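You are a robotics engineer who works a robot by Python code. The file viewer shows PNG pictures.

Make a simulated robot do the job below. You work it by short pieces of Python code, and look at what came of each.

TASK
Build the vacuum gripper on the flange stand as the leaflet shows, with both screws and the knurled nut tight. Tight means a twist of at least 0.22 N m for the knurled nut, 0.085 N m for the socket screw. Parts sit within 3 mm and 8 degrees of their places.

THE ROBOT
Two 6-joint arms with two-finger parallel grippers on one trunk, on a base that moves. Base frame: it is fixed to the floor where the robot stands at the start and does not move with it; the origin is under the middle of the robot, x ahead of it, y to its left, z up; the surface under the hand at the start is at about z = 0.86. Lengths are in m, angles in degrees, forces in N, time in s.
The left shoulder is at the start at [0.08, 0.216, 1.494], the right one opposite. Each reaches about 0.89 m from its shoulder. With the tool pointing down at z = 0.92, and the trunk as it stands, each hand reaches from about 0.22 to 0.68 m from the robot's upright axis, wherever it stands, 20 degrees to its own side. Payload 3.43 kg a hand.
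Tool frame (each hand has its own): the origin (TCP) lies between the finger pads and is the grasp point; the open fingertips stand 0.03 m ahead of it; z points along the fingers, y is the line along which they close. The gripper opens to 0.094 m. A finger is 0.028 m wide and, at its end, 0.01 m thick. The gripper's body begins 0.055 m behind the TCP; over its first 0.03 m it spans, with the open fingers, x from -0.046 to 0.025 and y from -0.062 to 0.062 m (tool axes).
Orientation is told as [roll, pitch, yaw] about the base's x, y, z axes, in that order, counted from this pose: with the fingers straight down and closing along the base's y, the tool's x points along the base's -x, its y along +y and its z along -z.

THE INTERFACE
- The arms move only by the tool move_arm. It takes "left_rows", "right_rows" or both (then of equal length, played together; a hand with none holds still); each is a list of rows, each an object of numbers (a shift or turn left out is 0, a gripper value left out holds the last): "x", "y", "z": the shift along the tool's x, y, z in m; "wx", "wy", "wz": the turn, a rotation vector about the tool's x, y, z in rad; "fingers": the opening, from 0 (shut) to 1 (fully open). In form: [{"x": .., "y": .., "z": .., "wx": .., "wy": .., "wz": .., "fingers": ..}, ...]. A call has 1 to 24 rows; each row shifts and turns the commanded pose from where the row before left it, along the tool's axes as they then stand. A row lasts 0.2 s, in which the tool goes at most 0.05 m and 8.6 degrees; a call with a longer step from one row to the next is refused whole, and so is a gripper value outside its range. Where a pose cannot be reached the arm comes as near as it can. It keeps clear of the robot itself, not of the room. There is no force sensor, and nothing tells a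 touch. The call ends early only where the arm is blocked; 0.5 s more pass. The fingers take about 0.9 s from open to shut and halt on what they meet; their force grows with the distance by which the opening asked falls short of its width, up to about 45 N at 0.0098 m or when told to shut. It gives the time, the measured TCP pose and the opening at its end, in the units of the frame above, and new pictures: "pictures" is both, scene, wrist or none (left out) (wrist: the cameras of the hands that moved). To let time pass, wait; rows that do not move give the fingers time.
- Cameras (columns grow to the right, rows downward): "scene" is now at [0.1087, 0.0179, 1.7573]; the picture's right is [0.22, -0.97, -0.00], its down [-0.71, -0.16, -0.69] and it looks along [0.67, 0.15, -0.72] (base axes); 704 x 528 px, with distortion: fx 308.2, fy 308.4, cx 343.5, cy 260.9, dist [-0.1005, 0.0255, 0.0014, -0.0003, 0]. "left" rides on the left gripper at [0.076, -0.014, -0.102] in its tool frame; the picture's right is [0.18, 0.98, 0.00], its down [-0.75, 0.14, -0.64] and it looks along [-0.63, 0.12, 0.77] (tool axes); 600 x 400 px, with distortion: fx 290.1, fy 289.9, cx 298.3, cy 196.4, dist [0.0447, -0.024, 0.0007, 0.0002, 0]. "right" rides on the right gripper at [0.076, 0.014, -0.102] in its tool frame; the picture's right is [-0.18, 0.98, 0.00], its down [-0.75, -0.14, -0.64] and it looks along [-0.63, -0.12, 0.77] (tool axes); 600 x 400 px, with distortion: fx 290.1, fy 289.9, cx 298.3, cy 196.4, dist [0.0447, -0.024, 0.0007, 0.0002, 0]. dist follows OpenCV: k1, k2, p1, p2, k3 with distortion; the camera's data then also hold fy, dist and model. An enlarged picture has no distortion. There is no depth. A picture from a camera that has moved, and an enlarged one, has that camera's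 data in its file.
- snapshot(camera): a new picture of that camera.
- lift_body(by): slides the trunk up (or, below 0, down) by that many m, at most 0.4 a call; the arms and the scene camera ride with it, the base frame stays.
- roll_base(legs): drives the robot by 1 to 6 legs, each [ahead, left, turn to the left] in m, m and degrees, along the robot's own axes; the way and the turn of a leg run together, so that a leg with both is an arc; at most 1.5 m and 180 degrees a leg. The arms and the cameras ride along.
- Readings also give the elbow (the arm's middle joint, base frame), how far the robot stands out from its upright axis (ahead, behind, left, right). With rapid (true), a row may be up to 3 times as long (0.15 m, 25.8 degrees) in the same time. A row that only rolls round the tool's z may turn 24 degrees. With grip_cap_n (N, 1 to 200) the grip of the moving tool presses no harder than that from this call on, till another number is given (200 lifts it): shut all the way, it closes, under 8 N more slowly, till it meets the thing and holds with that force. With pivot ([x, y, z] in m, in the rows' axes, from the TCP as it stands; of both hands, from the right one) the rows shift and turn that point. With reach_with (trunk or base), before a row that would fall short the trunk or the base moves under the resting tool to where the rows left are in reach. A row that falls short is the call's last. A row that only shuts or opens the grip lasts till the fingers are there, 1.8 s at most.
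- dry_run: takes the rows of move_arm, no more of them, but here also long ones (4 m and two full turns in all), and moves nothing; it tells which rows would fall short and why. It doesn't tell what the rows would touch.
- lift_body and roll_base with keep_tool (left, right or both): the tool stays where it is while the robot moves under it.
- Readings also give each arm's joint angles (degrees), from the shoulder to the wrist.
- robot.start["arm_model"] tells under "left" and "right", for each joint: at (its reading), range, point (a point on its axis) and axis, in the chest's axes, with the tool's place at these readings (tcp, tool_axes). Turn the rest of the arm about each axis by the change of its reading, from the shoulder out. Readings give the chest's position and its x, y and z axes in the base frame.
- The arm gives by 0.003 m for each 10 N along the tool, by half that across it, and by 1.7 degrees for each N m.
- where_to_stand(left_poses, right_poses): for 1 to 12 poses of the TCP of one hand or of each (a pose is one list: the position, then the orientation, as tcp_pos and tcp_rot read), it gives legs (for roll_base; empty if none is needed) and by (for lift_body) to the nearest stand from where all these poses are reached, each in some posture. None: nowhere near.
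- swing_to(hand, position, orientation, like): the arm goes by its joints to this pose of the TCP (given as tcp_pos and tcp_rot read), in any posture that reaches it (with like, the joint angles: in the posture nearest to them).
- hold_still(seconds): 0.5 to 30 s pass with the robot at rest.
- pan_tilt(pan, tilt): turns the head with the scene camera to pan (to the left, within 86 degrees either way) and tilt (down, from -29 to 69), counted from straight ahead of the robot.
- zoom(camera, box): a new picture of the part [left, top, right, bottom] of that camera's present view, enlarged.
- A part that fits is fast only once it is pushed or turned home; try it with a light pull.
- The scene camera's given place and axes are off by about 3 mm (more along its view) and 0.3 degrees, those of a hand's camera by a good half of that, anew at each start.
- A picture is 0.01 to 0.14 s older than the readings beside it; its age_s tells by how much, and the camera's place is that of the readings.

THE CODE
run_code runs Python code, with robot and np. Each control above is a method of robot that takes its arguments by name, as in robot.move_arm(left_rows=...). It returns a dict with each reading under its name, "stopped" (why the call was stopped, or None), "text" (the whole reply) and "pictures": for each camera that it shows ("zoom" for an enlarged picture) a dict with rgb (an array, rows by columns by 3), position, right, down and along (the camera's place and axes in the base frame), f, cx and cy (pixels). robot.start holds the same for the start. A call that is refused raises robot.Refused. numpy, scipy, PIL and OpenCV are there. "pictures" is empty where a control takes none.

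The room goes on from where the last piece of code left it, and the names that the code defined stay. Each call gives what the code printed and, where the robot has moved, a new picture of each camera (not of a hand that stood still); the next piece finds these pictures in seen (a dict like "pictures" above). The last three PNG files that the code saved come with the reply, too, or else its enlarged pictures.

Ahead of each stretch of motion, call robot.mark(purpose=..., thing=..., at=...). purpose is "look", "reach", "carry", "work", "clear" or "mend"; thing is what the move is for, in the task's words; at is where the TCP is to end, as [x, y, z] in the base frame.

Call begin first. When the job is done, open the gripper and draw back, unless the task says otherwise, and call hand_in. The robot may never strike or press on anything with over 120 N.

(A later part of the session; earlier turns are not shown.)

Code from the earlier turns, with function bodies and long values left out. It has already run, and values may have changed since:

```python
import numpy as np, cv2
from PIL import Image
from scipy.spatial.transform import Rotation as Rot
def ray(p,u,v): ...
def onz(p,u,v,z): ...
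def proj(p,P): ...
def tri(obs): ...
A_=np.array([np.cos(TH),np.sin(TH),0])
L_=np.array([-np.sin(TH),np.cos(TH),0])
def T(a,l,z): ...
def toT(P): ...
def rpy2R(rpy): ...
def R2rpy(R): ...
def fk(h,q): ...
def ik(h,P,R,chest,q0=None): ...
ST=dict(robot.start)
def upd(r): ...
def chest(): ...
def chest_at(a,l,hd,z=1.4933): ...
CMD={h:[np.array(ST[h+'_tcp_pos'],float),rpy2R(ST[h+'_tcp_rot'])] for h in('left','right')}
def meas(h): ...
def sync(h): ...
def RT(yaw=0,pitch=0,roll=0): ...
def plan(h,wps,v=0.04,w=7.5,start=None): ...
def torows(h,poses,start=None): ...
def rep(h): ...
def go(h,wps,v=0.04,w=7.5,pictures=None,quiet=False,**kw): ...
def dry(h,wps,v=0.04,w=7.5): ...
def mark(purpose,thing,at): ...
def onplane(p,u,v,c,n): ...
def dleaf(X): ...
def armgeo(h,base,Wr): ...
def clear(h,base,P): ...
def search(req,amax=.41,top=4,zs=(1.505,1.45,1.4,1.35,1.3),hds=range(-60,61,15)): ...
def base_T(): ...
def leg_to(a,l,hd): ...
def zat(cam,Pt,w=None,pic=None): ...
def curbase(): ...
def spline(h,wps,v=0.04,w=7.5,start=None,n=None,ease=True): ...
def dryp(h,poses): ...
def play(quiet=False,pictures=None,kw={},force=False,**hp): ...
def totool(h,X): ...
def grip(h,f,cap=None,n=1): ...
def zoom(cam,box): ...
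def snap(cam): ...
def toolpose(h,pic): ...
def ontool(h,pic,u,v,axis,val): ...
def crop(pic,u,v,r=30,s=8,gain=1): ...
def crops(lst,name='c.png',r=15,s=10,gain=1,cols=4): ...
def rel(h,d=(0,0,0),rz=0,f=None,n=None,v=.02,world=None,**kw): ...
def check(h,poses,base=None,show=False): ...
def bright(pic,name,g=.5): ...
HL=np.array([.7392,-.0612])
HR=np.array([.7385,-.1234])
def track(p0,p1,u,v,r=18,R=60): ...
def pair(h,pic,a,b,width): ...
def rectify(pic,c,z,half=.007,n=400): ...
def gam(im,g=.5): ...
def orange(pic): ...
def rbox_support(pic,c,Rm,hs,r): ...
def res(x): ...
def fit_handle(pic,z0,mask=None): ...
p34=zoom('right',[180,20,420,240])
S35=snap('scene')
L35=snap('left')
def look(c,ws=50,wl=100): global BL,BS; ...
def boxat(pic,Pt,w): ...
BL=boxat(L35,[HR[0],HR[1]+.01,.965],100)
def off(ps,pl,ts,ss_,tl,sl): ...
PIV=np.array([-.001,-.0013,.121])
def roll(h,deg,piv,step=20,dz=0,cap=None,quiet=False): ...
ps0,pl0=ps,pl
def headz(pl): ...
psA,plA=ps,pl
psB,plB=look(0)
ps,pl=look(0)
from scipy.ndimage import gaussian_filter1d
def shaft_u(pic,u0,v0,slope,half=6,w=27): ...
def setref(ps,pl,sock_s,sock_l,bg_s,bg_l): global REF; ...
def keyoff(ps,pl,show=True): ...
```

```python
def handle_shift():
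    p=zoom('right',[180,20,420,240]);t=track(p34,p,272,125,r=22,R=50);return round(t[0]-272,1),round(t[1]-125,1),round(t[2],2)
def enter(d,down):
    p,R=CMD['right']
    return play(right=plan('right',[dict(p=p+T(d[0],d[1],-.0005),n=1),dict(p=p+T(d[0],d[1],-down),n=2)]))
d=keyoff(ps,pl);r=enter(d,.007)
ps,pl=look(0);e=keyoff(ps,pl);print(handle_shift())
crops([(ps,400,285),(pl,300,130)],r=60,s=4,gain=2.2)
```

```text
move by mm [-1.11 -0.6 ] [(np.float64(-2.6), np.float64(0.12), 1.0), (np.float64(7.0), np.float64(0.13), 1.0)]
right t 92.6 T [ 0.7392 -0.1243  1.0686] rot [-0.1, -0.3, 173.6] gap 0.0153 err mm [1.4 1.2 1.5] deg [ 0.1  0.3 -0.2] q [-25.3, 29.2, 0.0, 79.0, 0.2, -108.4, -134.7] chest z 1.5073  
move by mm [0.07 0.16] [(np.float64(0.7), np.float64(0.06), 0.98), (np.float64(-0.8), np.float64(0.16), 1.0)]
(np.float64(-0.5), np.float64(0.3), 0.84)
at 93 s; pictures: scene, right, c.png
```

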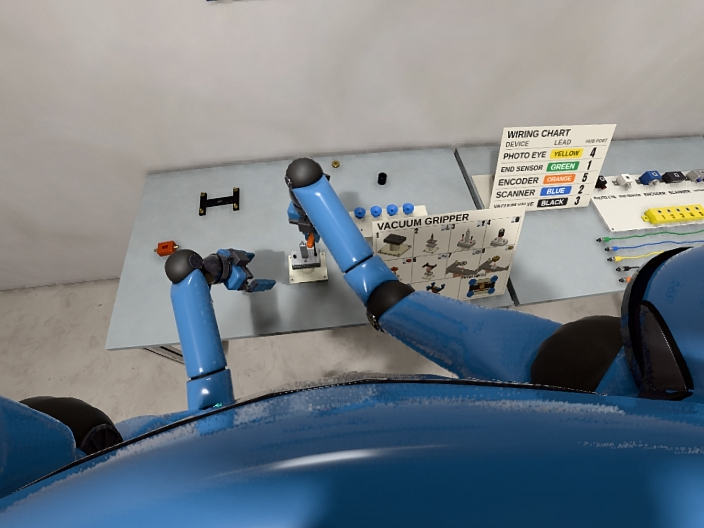

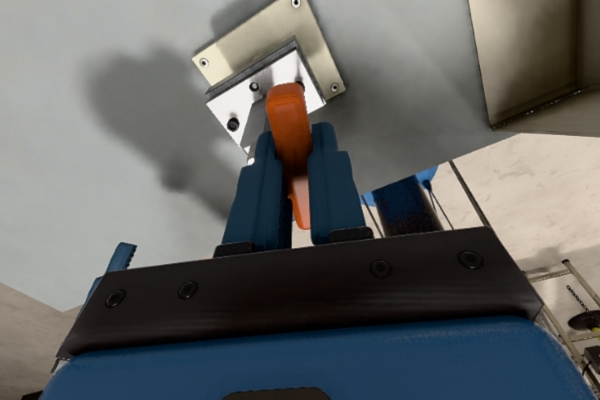

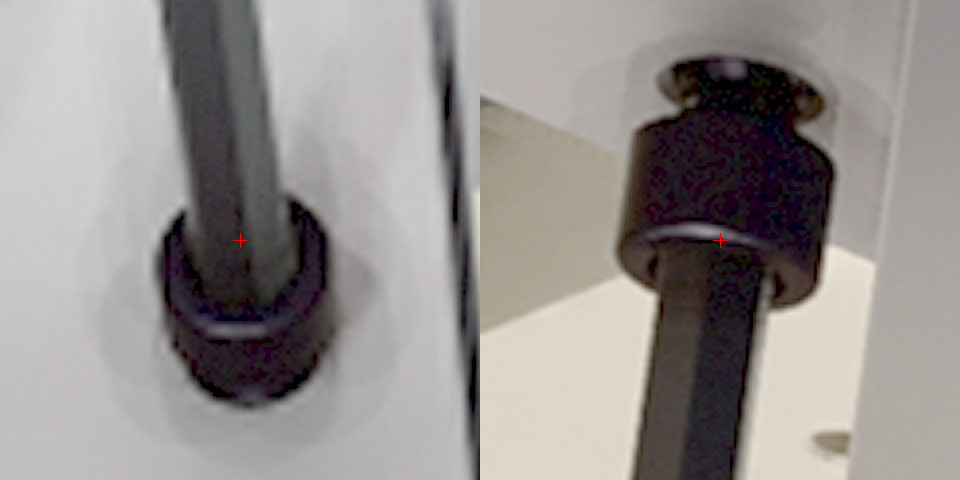

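```python
def rewind(back=300):
    rel('right',(0,0,-.007),n=1)
    roll('right',-back,PIV,step=23.5,quiet=True)
    ps,pl=look(0);d=keyoff(ps,pl);assert np.linalg.norm(d)<.003
    enter(d,.007)
    ps,pl=look(0);e=keyoff(ps,pl);hs=handle_shift();print(hs,'head',headz(pl))
    assert np.linalg.norm(e)<.0006 and abs(hs[1])<4
    return ps,pl
ims=[]
for i in range(2):
    r=roll('right',300,PIV,dz=.0008)
    assert ST['right_finger_gap']<.017
    ps,pl=rewind();ims.append((pl,300,120))
crops(ims,r=60,s=4,gain=2.2)
```

```text
right t 95.9 T [ 0.74   -0.1233  1.0676] rot [0.0, -0.3, -126.1] gap 0.0153 err mm [1.1 1.  1.3] deg [-0.2  0.2  0.1] q [-25.6, 29.5, 0.0, 78.3, -0.1, -108.1, 165.2] chest z 1.5079  
right t 96.6 T [ 0.7409 -0.1245  1.0717] rot [-0.1, -0.4, -126.0] gap 0.0153 err mm [ 2.  -0.3 -1.6] deg [-0.3  0.3  0.2] q [-25.6, 29.6, 0.0, 79.0, 0.0, -109.0, 165.2] chest z 1.507  
move by mm [0.56 0.66] [(np.float64(3.0), np.float64(0.1), 0.99), (np.float64(-4.6), np.float64(0.12), 1.0)]
right t 100.4 T [ 0.7411 -0.1232  1.067 ] rot [0.3, -0.2, 173.9] gap 0.0153 err mm [2.8 1.7 0.7] deg [-0.3  0.2  0.1] q [-25.6, 29.5, 0.0, 78.2, -0.2, -108.2, -134.8] chest z 1.5071  
move by mm [ 0.01 -0.06] [(np.float64(-0.3), np.float64(0.06), 0.95), (np.float64(0.1), np.float64(0.2), 0.98)]
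(np.float64(-0.0), np.float64(0.2), 0.84) head (np.float64(-1.630133826817785), 0.94)
right t 103.8 T [ 0.7394 -0.1233  1.0662] rot [0.3, -0.4, -125.8] gap 0.0153 err mm [-0.1  0.4  0.7] deg [-0.5 -0.   0.4] q [-25.7, 29.6, 0.0, 78.0, -0.3, -108.0, 165.0] chest z 1.507  
right t 104.5 T [ 0.741  -0.1235  1.0707] rot [0.0, -0.5, -125.8] gap 0.0153 err mm [ 1.6  0.1 -1.8] deg [-0.4  0.3  0.4] q [-25.6, 29.8, 0.0, 78.4, -0.1, -108.5, 165.0] chest z 1.5072  
move by mm [-0.29  0.17] [(np.float64(0.9), np.float64(0.08), 1.0), (np.float64(0.9), np.float64(0.16), 1.0)]
right t 108.7 T [ 0.7404 -0.1227  1.0658] rot [0.4, -0.1, 173.6] gap 0.0153 err mm [2.3 2.  0.3] deg [-0.4  0.1 -0.2] q [-25.6, 29.5, 0.0, 78.1, -0.3, -108.0, -134.5] chest z 1.508  
move by mm [ 0.05 -0.1 ] [(np.float64(-0.5), np.float64(0.08), 0.96), (np.float64(0.1), np.float64(0.08), 0.98)]
(np.float64(2.3), np.float64(0.0), 0.88) head (np.float64(-3.4393202802356404), 0.94)
at 109 s; pictures: scene, c.png
```

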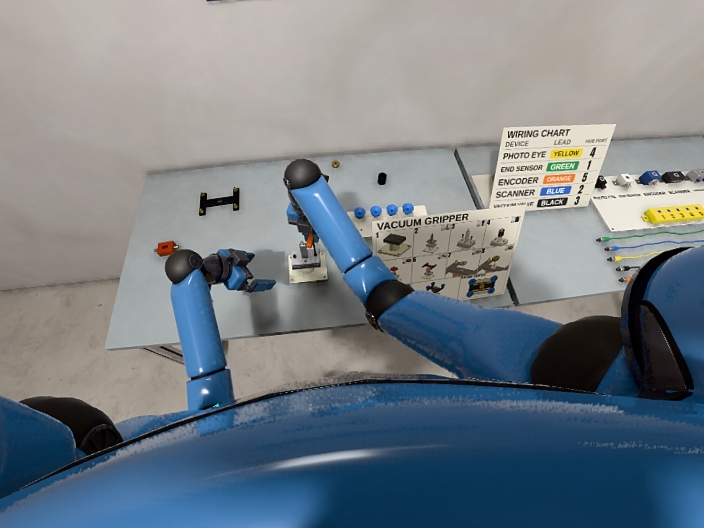

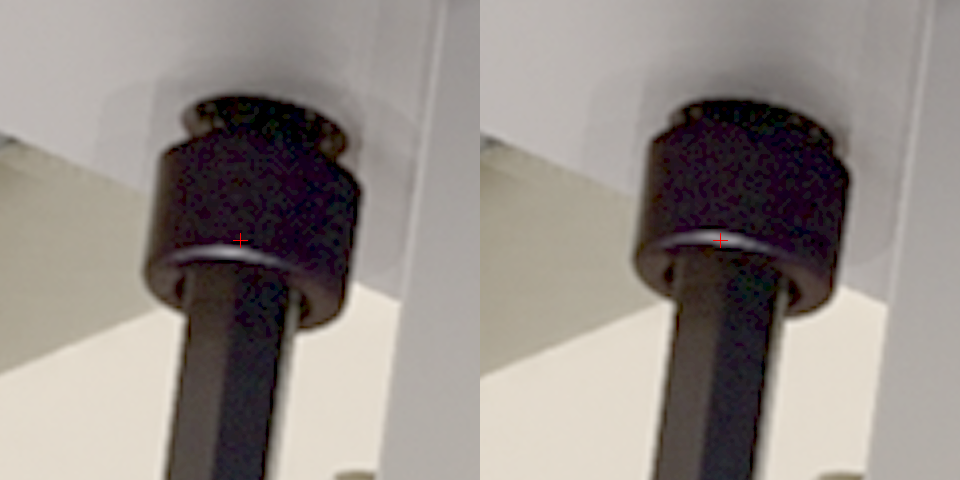

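```python
def headz(pl):
    a=track(pl0,pl,297,134,r=9,R=40);b=track(pl0,pl,336,12,r=12,R=30);return round(float(((a[1]-134)-(b[1]-12))/4.9),2),round(a[2],2)
print([headz(x[0]) for x in ims])
r=roll('right',300,PIV,dz=.0008,cap=12)
ps,pl=look(0);print(headz(pl),handle_shift())
assert ST['right_finger_gap']<.0165
ps,pl=rewind()
crops([(pl,300,115)],r=50,s=6,gain=2.2)
```

```text
[(-1.65, 0.95), (-2.62, 0.97)]
right t 112.1 T [ 0.7414 -0.1233  1.0648] rot [-0.1, -0.2, -125.7] gap 0.0154 err mm [2.2 0.1 0.1] deg [-0.1  0.2  0.5] q [-25.5, 29.6, 0.0, 77.6, 0.0, -107.6, 164.9] chest z 1.5071  
(-3.43, 0.96) (np.float64(4.5), np.float64(0.3), 0.95)
right t 112.9 T [ 0.7398 -0.1237  1.0693] rot [-0.2, -0.3, -125.8] gap 0.0154 err mm [ 0.6 -0.2 -2.4] deg [-0.1  0.3  0.4] q [-25.5, 29.7, 0.0, 78.4, 0.1, -108.4, 165.0] chest z 1.5071  
move by mm [ 0.15 -0.58] [(np.float64(-2.8), np.float64(0.12), 1.0), (np.float64(1.0), np.float64(0.17), 1.0)]
right t 116.9 T [ 0.7396 -0.1249  1.0646] rot [0.0, 0.3, 173.7] gap 0.0154 err mm [ 1.4  0.4 -0.1] deg [-0.  -0.3 -0.1] q [-25.6, 29.0, 0.0, 78.7, -0.3, -107.5, -134.6] chest z 1.5074  
move by mm [0.05 0.06] [(np.float64(0.3), np.float64(0.08), 0.98), (np.float64(-0.4), np.float64(0.2), 0.98)]
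(np.float64(1.5), np.float64(0.9), 0.9) head (-3.44, 0.97)
at 117 s; pictures: scene, c.png
```

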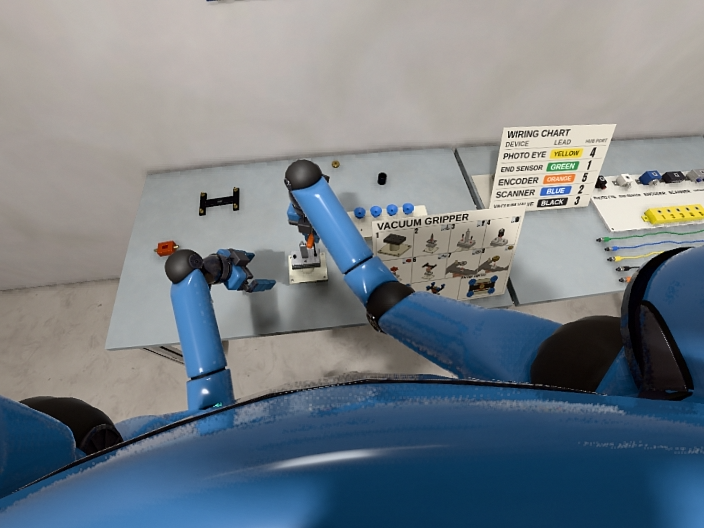

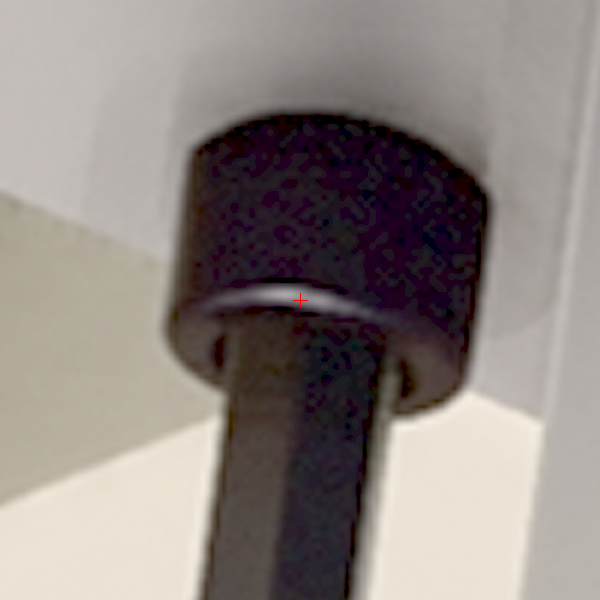

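```python
def tighten(first,room,step=20):
    done=0
    for dgr in [first]+[step]*30:
        if done+dgr>room: break
        roll('right',dgr,PIV,dz=.001*dgr/360 if dgr>30 else 0,quiet=True);done+=dgr
        hs=handle_shift();print(done,ST['right_finger_gap'],ST['right_joint angles'][-1],hs)
        if ST['right_finger_gap']>.0165 or abs(hs[0])>14: break
    return done
done=tighten(140,300)
ps,pl=look(0);print(headz(pl))
crops([(pl,300,115)],r=50,s=6,gain=2.2)
```

```text
140 0.0153 5.3 (np.float64(-6.4), np.float64(3.1), 0.68)
160 0.0153 25.4 (np.float64(-7.9), np.float64(2.9), 0.64)
180 0.0153 45.4 (np.float64(-8.2), np.float64(2.9), 0.54)
200 0.0153 65.3 (np.float64(-6.3), np.float64(-2.4), 0.57)
220 0.0153 85.2 (np.float64(-6.3), np.float64(-0.8), 0.65)
240 0.0153 105.2 (np.float64(18.3), np.float64(-24.2), 0.65)
(-4.1, 0.98)
at 122 s; pictures: scene, right, c.png
```

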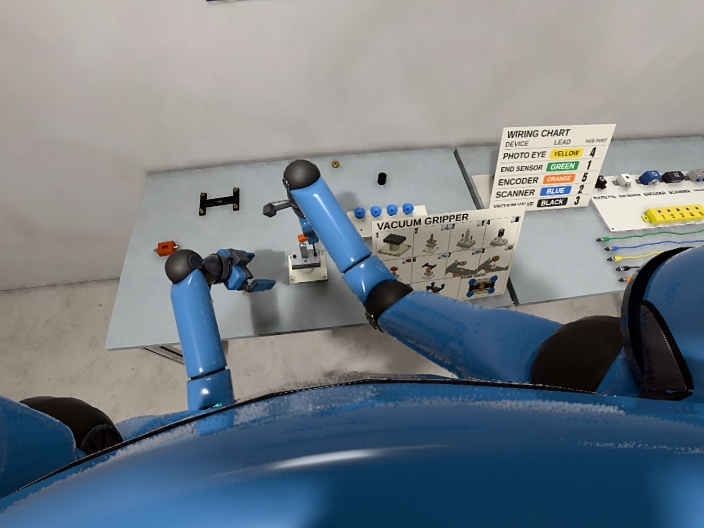

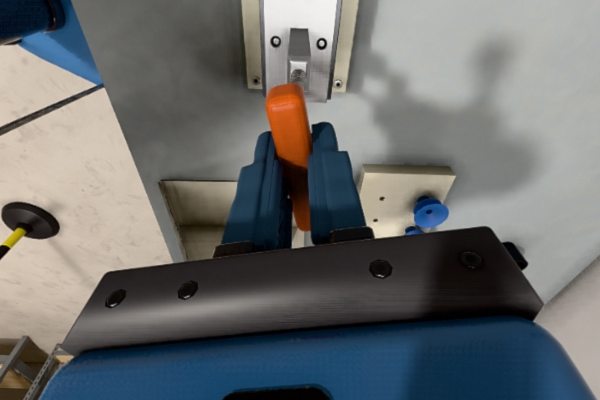

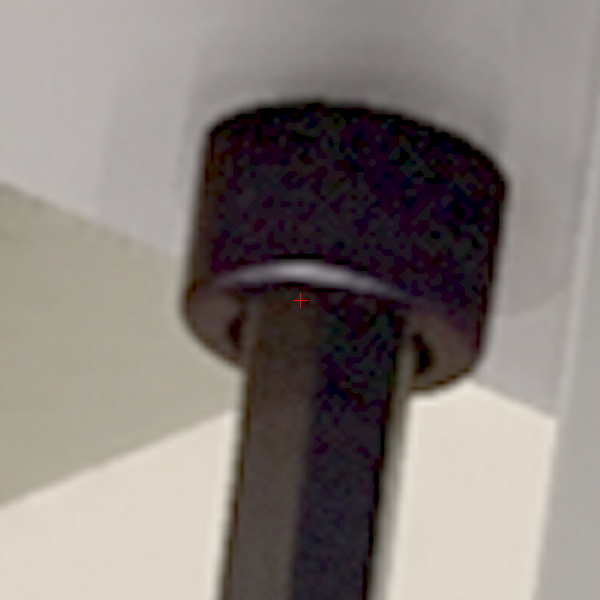

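```python
def hpos(p):
    im=p['rgb'].astype(float);m=((im[...,0]>1.45*im[...,1])&(im[...,0]>1.7*im[...,2])&(im[...,0]>40))
    m[:80]=0;m[:,:200]=0;m[:,350:]=0
    vs=np.where(m.sum(1)>25)[0];v0=vs.min();rows=range(v0+30,v0+55)
    return np.mean([(np.where(m[v])[0].min()+np.where(m[v])[0].max())/2 for v in rows]),v0
H0=hpos(p34)
def handle_shift():
    h=hpos(zoom('right',[180,20,420,240]));return round(float(h[0]-H0[0]),1),int(h[1]-H0[1])
print(H0,handle_shift())
done=tighten(20,60)
ps,pl=look(0);print(headz(pl))
crops([(pl,300,115)],r=50,s=6,gain=2.2)
```

```text
(np.float64(274.94), np.int64(113)) (-1.0, 1)
20 0.0153 125.0 (-1.4, 1)
40 0.0151 145.0 (-1.8, 2)
60 0.0151 164.8 (-1.6, 2)
(-4.07, 0.91)
at 124 s; pictures: scene, right, c.png
```

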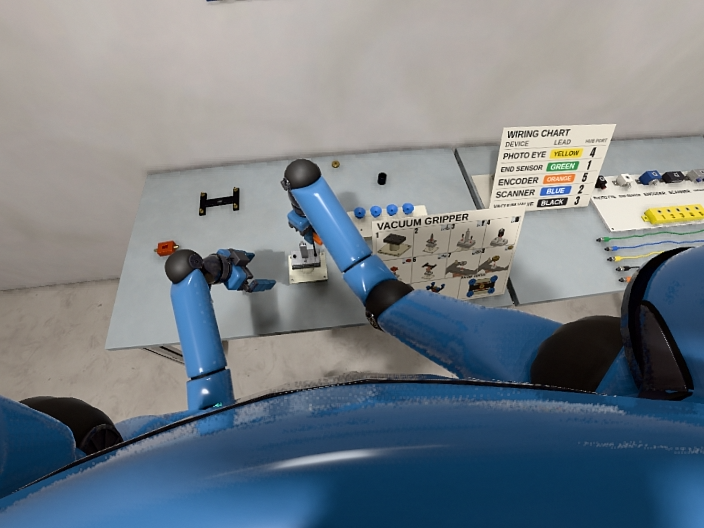

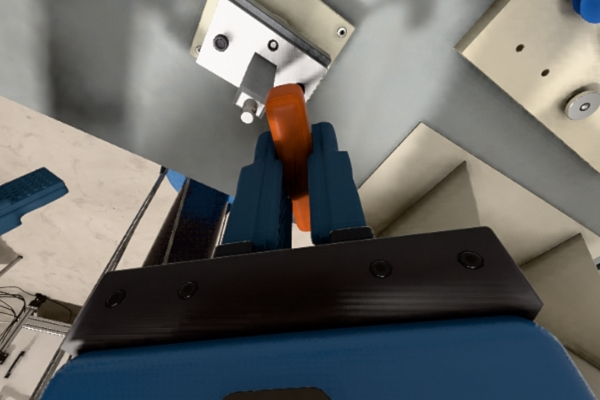

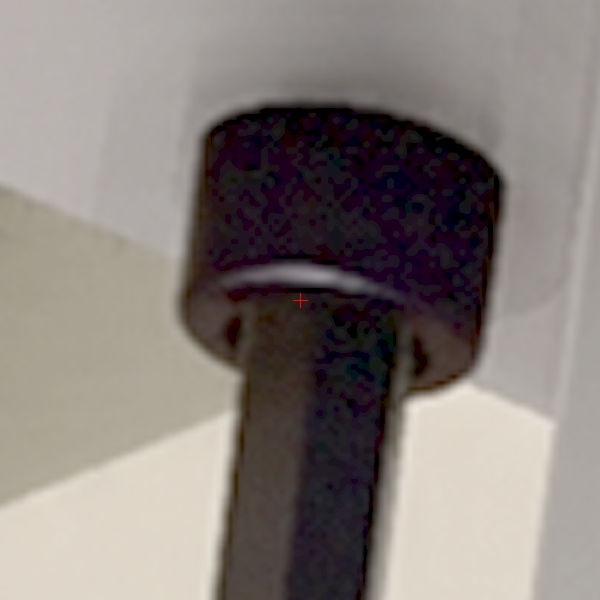

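```python
r=roll('right',5.5,PIV,step=3,cap=5)
print(handle_shift())
ps,pl=look(0);print(headz(pl))
```

```text
right t 124.5 T [ 0.7396 -0.1236  1.0635] rot [-0.1, -0.3, -131.3] gap 0.0154 err mm [ 0.3  0.6 -0.9] deg [-0.2  0.3  0.4] q [-25.6, 29.5, 0.0, 77.7, 0.0, -107.5, 170.4] chest z 1.5073  
(-2.3, 2)
(-4.14, 0.97)
at 125 s; pictures: scene, right, 332_zoom.png, 333_zoom.png, 334_zoom.png
```

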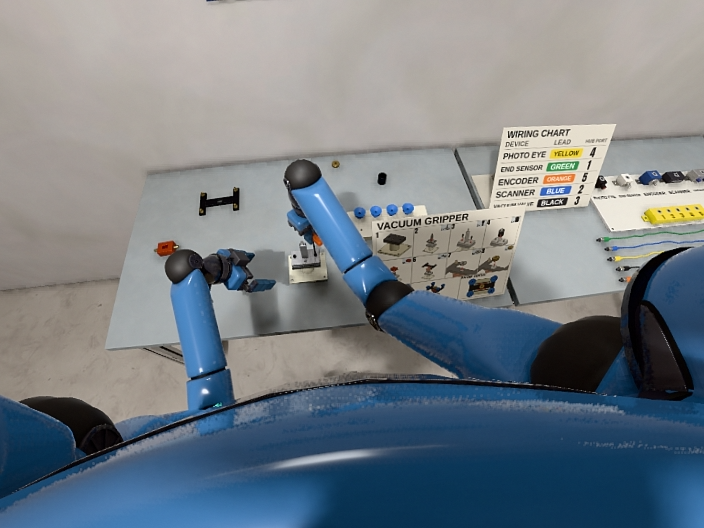

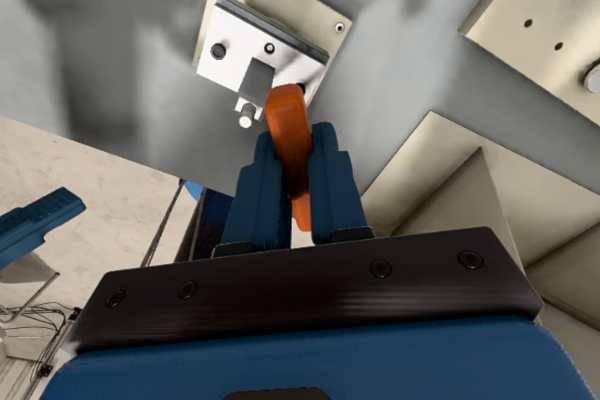

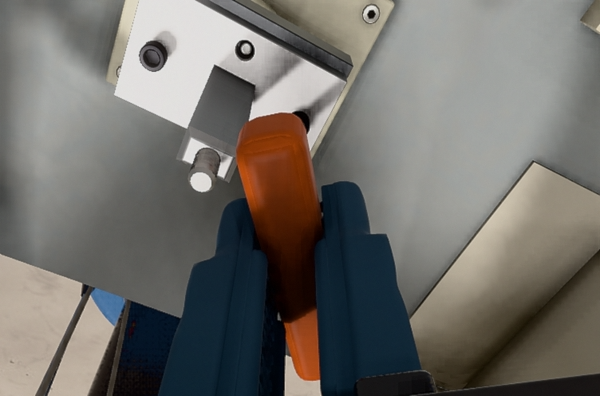

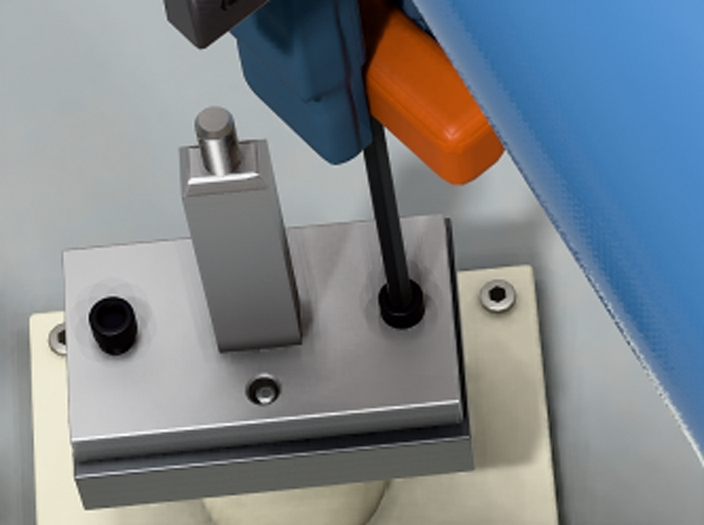

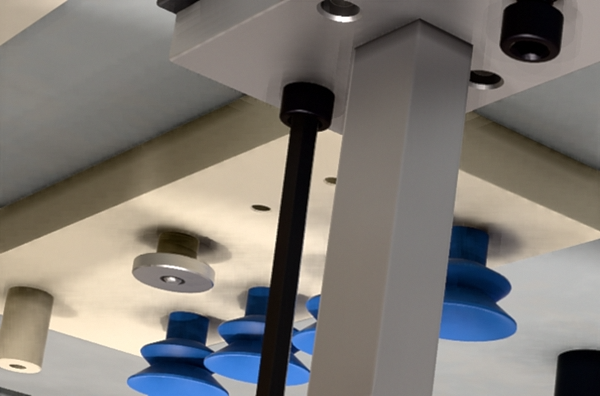

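```python
def rewind(back=300,cap=12):
    rel('right',(0,0,-.007),n=1,grip_cap_n=cap)
    roll('right',-back,PIV,step=23.5,quiet=True)
    ps,pl=look(0);d=keyoff(ps,pl);assert np.linalg.norm(d)<.003
    global PRE;PRE=(ps,pl)
    enter(d,.007)
    ps,pl=look(0);e=keyoff(ps,pl);hs=handle_shift();print(hs,'head',headz(pl))
    assert np.linalg.norm(e)<.0006 and abs(hs[1])<6
    return ps,pl
ps,pl=rewind()
def tighten(steps,cap=7):
    done=0
    for dgr in steps:
        roll('right',dgr,PIV,dz=.001*dgr/360 if dgr>30 else 0,quiet=True,cap=cap,step=20 if dgr>30 else 8);done+=dgr
        hs=handle_shift();print(done,ST['right_finger_gap'],ST['right_joint angles'][-1],hs,headz(zoom('left',BL)))
        if ST['right_finger_gap']>.0163 or abs(hs[0])>10: break
    return done
done=tighten([15]*6)
ps,pl=look(0)
crops([(PRE[1],300,125),(pl,300,115)],r=50,s=5,gain=2.2)
```

```text
right t 125.3 T [ 0.7396 -0.1238  1.0655] rot [0.0, -0.4, -131.7] gap 0.0152 err mm [ 0.4  0.3 -5.9] deg [-0.3  0.3 -0. ] q [-25.6, 29.3, 0.0, 78.3, 0.0, -108.0, 170.8] chest z 1.5071  
move by mm [0.24 0.33] [(np.float64(1.5), np.float64(0.3), 1.0), (np.float64(-2.1), np.float64(0.04), 1.0)]
right t 129.3 T [ 0.7397 -0.1248  1.0673] rot [-0.1, 0.0, 168.5] gap 0.0152 err mm [1.4 0.2 2.9] deg [ 0.1 -0.   0.2] q [-25.4, 29.4, 0.0, 78.3, 0.0, -107.7, -129.4] chest z 1.5074  
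move by mm [-0.01 -0.04] [(np.float64(-0.2), np.float64(0.23), 0.98), (np.float64(0.1), np.float64(0.05), 0.97)]
(-1.1, 1) head (-4.11, 0.96)
15 0.0156 -114.5 (-0.8, 2) (-4.12, 0.95)
30 0.0155 -99.4 (-0.7, 2) (-4.09, 0.98)
45 0.0155 -84.6 (-0.5, 2) (-4.09, 0.98)
60 0.0155 -69.4 (-0.5, 2) (-4.05, 0.94)
75 0.0155 -54.6 (-1.8, 2) (-4.14, 0.95)
90 0.0156 -39.7 (-2.5, 3) (-4.11, 0.98)
at 134 s; pictures: scene, right, c.png
```

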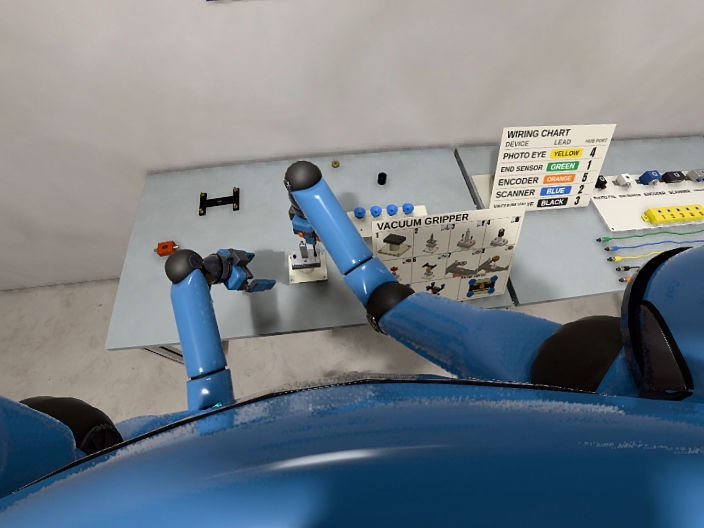

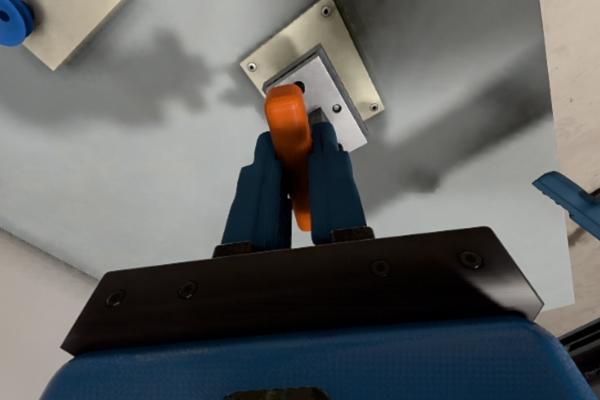

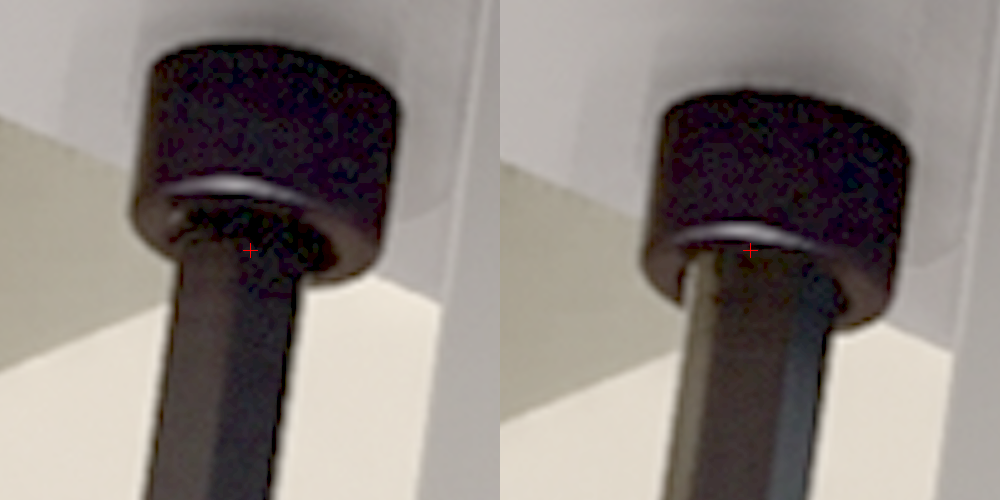

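```python
rep('right')
pr=snap('right');print(toT(toolpose('right',pr)[0]))
ps,pl=look(0)
p37=zoom('right',[230,20,390,127])
Image.fromarray(gam(p37['rgb'],.6)).save('r.png');Image.fromarray(ps['rgb']).save('s.png')
acc=np.mean([zoom('left',[BL[0]+25,BL[1]+5,BL[0]+75,BL[1]+38])['rgb'].astype(float) for i in range(6)],0);Image.fromarray(gam(np.clip(acc*3,0,255),.7)).save('l.png')
```

```text
right t 133.8 T [ 0.7378 -0.123   1.063 ] rot [-0.1, 0.0, 79.0] gap 0.0156 err mm [ 1.4  0.7 -1.4] deg [-0.  -0.1  0.7] q [-25.7, 28.8, 0.0, 78.8, -0.2, -107.6, -39.7] chest z 1.5068  
[ 0.7367 -0.1236  1.0649]
at 134 s; pictures: r.png, s.png, l.png
```

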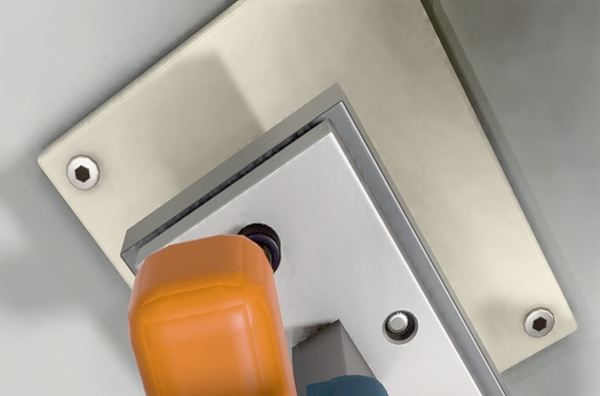

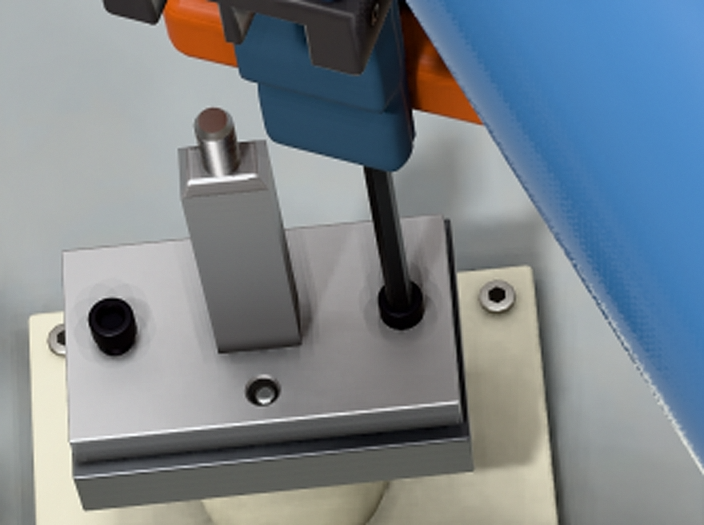

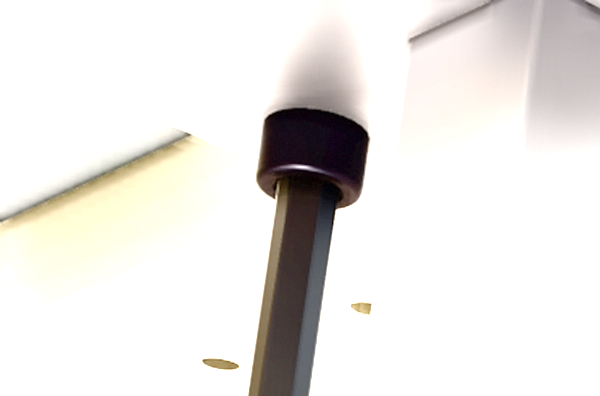

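```python
def hold(h,cap,n=2):
    r=upd(robot.move_arm(**{h+'_rows':[{}]*n},grip_cap_n=cap));return ST[h+'_finger_gap']
print(hold('right',2,1),handle_shift())
roll('right',8,PIV,step=4,quiet=True);print('turned',ST['right_finger_gap'],ST['right_joint angles'][-1],handle_shift())
if ST['right_finger_gap']>.0163:
    for c in (3,4,5,6,7,9):
        g=hold('right',c,2);print(c,g,ST['right_joint angles'][-1],handle_shift())
        if g<.016:break
```

```text
0.0156 (-2.8, 3)
turned 0.0175 -31.4 (-10.2, 2)
3 0.0176 -31.4 (-10.2, 2)
4 0.0176 -31.4 (-10.3, 2)
5 0.0176 -31.3 (-10.2, 2)
6 0.0176 -31.3 (-10.2, 2)
7 0.0176 -31.3 (-10.2, 2)
9 0.0175 -31.5 (-9.4, 2)
at 139 s; pictures: scene, right, 388_zoom.png, 390_zoom.png, 392_zoom.png
```

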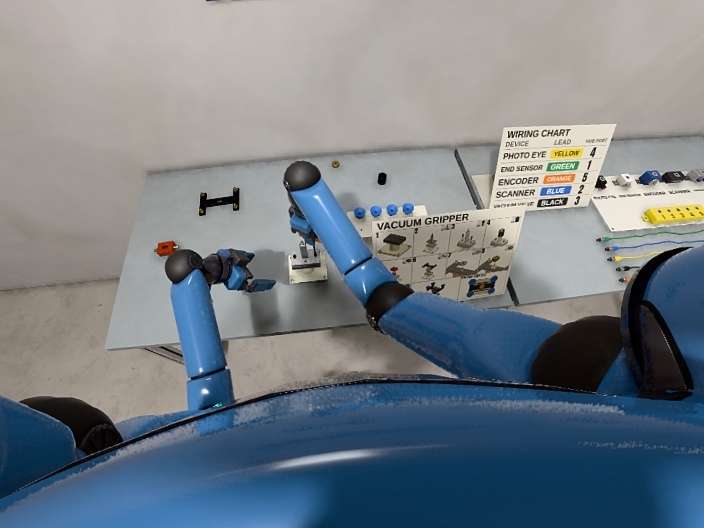

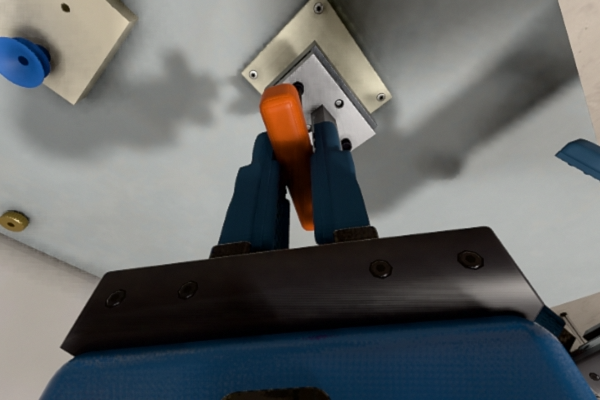

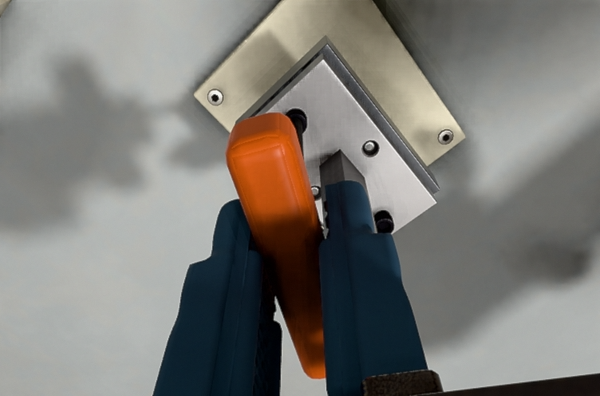

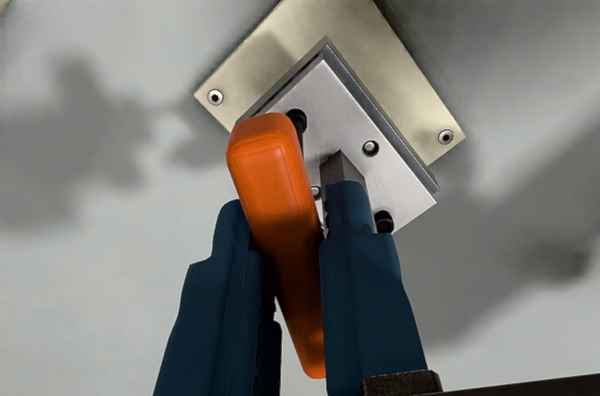

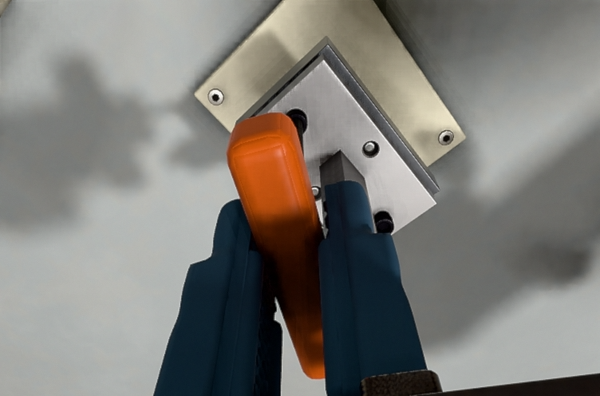

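```python
for i in range(6):
    roll('right',10,PIV,step=5,quiet=True,cap=5)
    print(10*(i+1),ST['right_finger_gap'],ST['right_joint angles'][-1],ST['right_tcp_pos'][2],handle_shift(),headz(zoom('left',BL)))
    if ST['right_finger_gap']>.0192: break
```

```text
10 0.0179 -21.4 1.0631 (-10.9, 2) (-4.1, 0.99)
20 0.0189 -11.6 1.0631 (-14.6, 3) (-4.1, 0.98)
30 0.0203 -1.5 1.0631 (-21.1, 3) (-4.11, 0.97)
at 142 s; pictures: scene, right, 399_zoom.png, 401_zoom.png, 402_zoom.png
```

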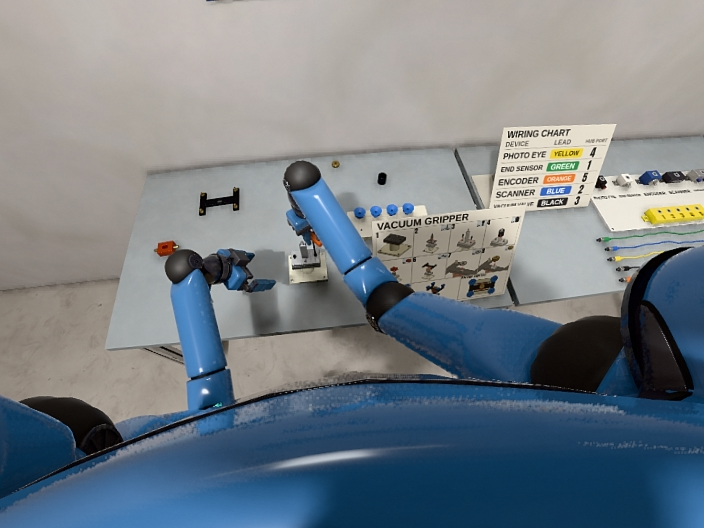

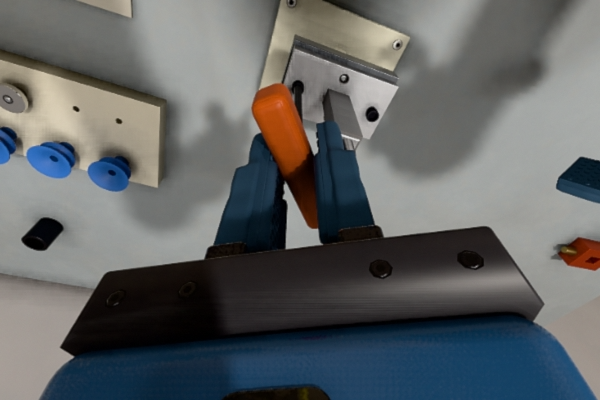

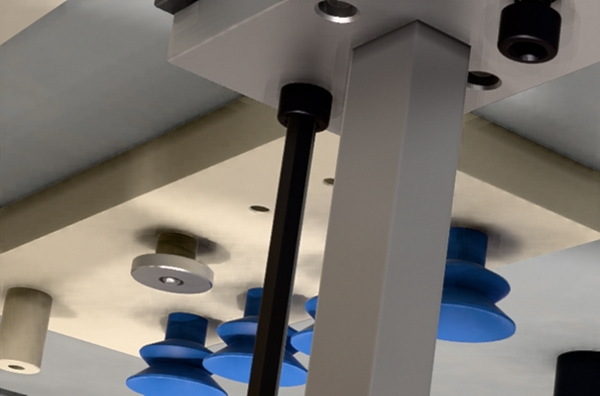

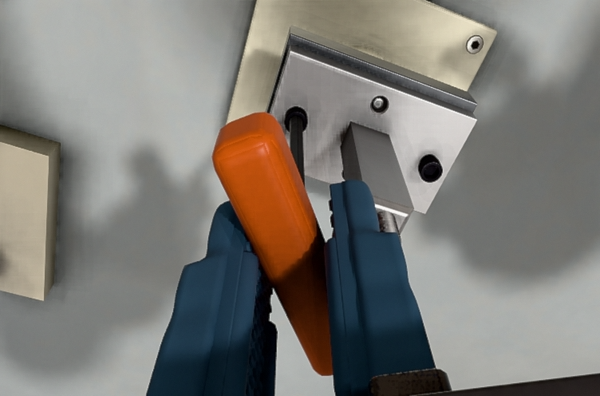

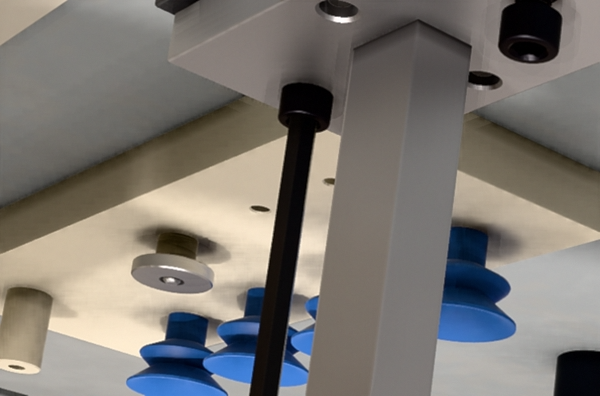

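```python
roll('right',10,PIV,step=5,quiet=True,cap=7);g=ST['right_finger_gap'];print(g,handle_shift())
back=np.degrees(np.arctan((g-.0153)/.027))+4;print(back)
roll('right',-back,PIV,step=7,cap=7);print(handle_shift())
mark('carry','hex key',T(*HL,1.08))
r=rel('right',(0,0,-.016),n=2,grip_cap_n=15);print(handle_shift())
ps,pl=look(0)
```

```text
0.0205 (-23.6, 3)
14.90126765303007
right t 144.1 T [ 0.7391 -0.1222  1.0625] rot [-0.5, 0.1, 45.6] gap 0.0159 err mm [ 2.7  0.6 -1.9] deg [-0.4 -0.3  0.4] q [-25.9, 29.0, 0.0, 78.5, -0.4, -107.5, -6.3] chest z 1.5069  
(-1.2, 0)
right t 145.6 T [ 0.7373 -0.1227  1.0782] rot [0.1, 0.1, 45.2] gap 0.0153 err mm [ 0.9  0.1 -2.2] deg [-0.   0.1 -0. ] q [-25.7, 29.5, 0.0, 80.4, 0.2, -110.1, -5.9] chest z 1.507  
(0.4, -11)
at 146 s; pictures: scene, right, 410_zoom.png, 411_zoom.png, 412_zoom.png
```

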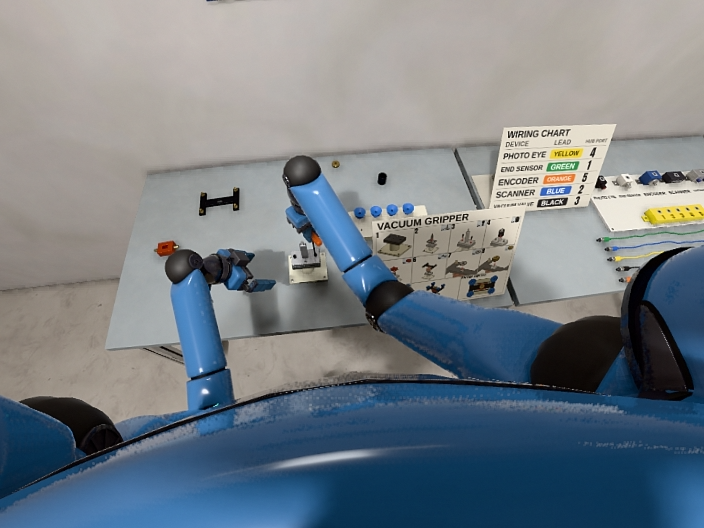

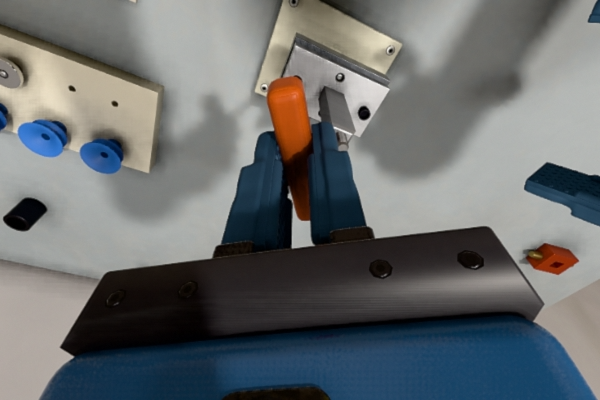

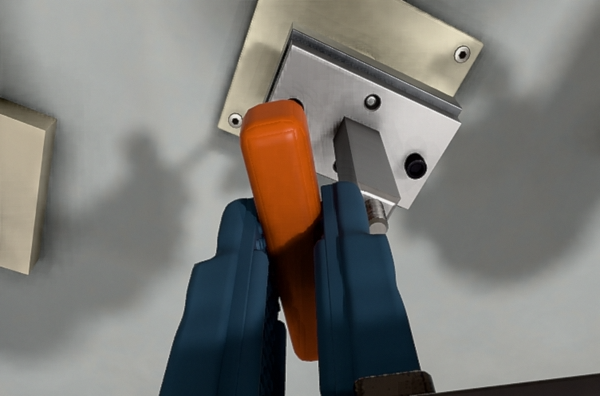

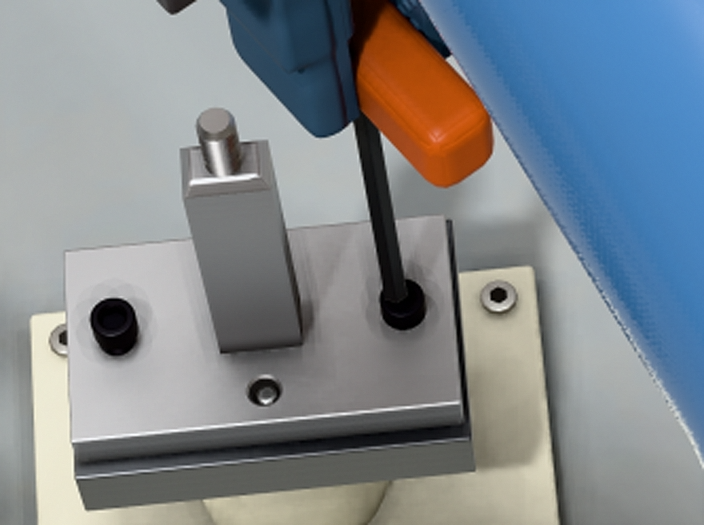

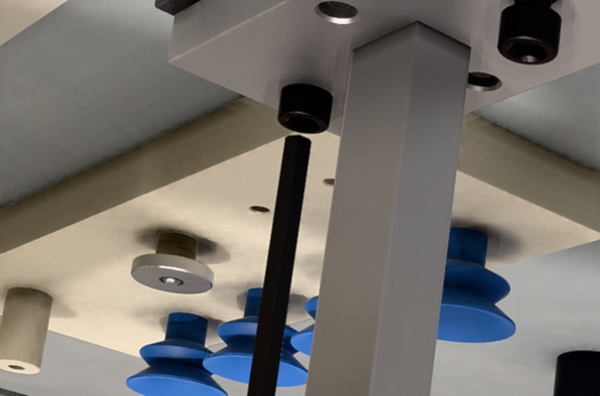

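```python
d0=keyoff(ps,pl);p_prev=CMD['right'][0].copy();R_prev=CMD['right'][1].copy()
tipw=toT(p_prev+R_prev@np.array([PIV[0],PIV[1],0]))[:2]+d0   # commanded tip place that matches the right screw
print(tipw)
Rn=RT(139);goal=tipw+(HL-HR)-toT(Rn@np.array([PIV[0],PIV[1],0]))[:2];print(goal)
pr_=spline('right',[dict(p=T(.722,-.117,1.087),R=RT(60)),dict(p=T(.712,-.092,1.089),R=RT(88)),dict(p=T(.722,-.067,1.088),R=RT(115)),dict(p=T(*goal,1.0845),R=Rn)],w=8.2)
check('right',pr_)
r=play(right=pr_,kw=dict(grip_cap_n=20))
BS=boxat(S35,[HL[0],HL[1]-.01,.965],50);BL=boxat(L35,[HL[0],HL[1]-.005,.962],100)
ps,pl=look(0);print(handle_shift())
Image.fromarray(ps['rgb']).save('s.png');Image.fromarray(gam(pl['rgb'],.7)).save('l.png')
```

```text
move by mm [ 1.45 -1.23] [(np.float64(-6.2), np.float64(0.2), 0.97), (np.float64(-3.3), np.float64(0.05), 0.98)]
[ 0.7394 -0.1246]
[ 0.74  -0.064]
right n 14 arm clear 0.133@0 hand clear 0.070@3 max j6 113@5 max r 0.592 ikerr 0.0000@2 j7 -107..-11
right t 149.0 T [ 0.7413 -0.0619  1.081 ] rot [0.2, -0.1, 151.8] gap 0.0153 err mm [ 1.3  2.2 -3.5] deg [-0.1  0.2  0. ] q [-31.1, 35.1, 0.0, 71.2, 0.0, -106.4, -107.2] chest z 1.5069  
(-0.1, -11)
at 149 s; pictures: scene, right, s.png, l.png
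```

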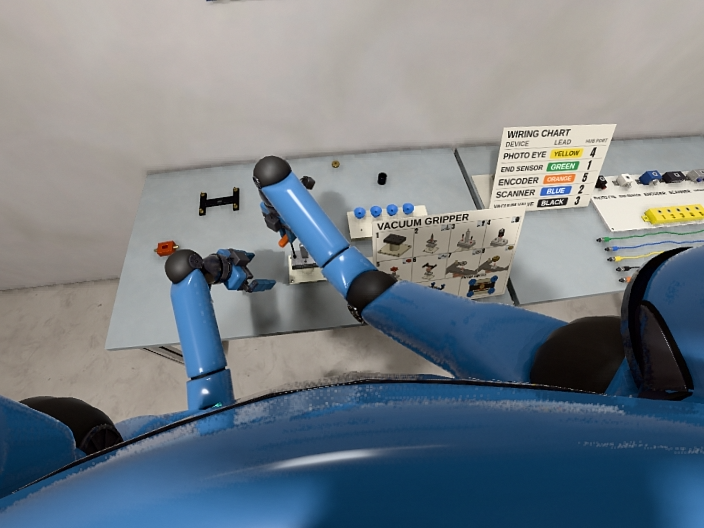

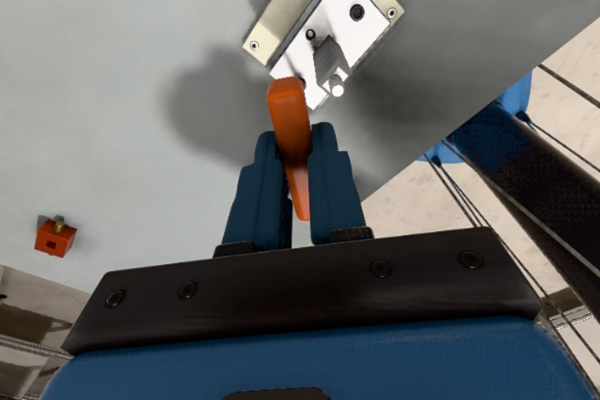

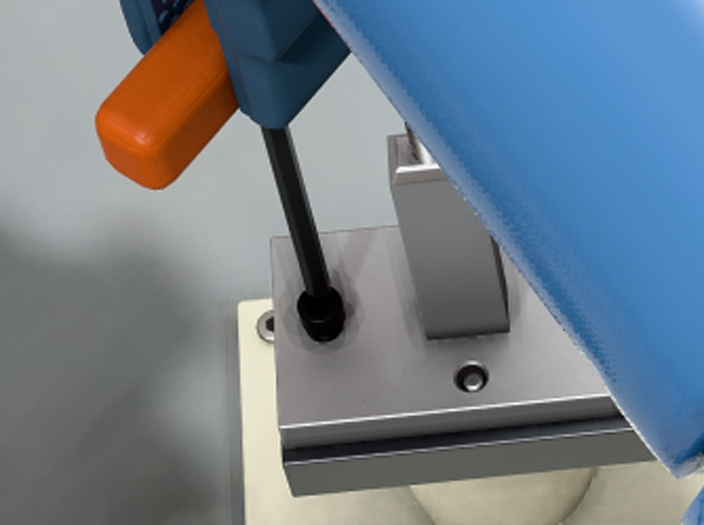

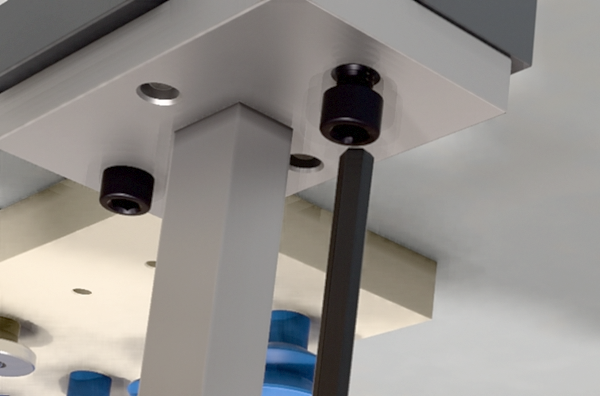

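```python
crops([(ps,320,308),(pl,350,133)],r=40,s=6,gain=2.2)
setref(ps,pl,(319.5,308),(349.5,132.5),(471,378),(157,94))
d=keyoff(ps,pl)
```

```text
move by mm [-2.29  0.58] [(np.float64(4.9), np.float64(0.14), 1.0), (np.float64(9.1), np.float64(0.19), 1.0)]
at 149 s; pictures: c.png
```

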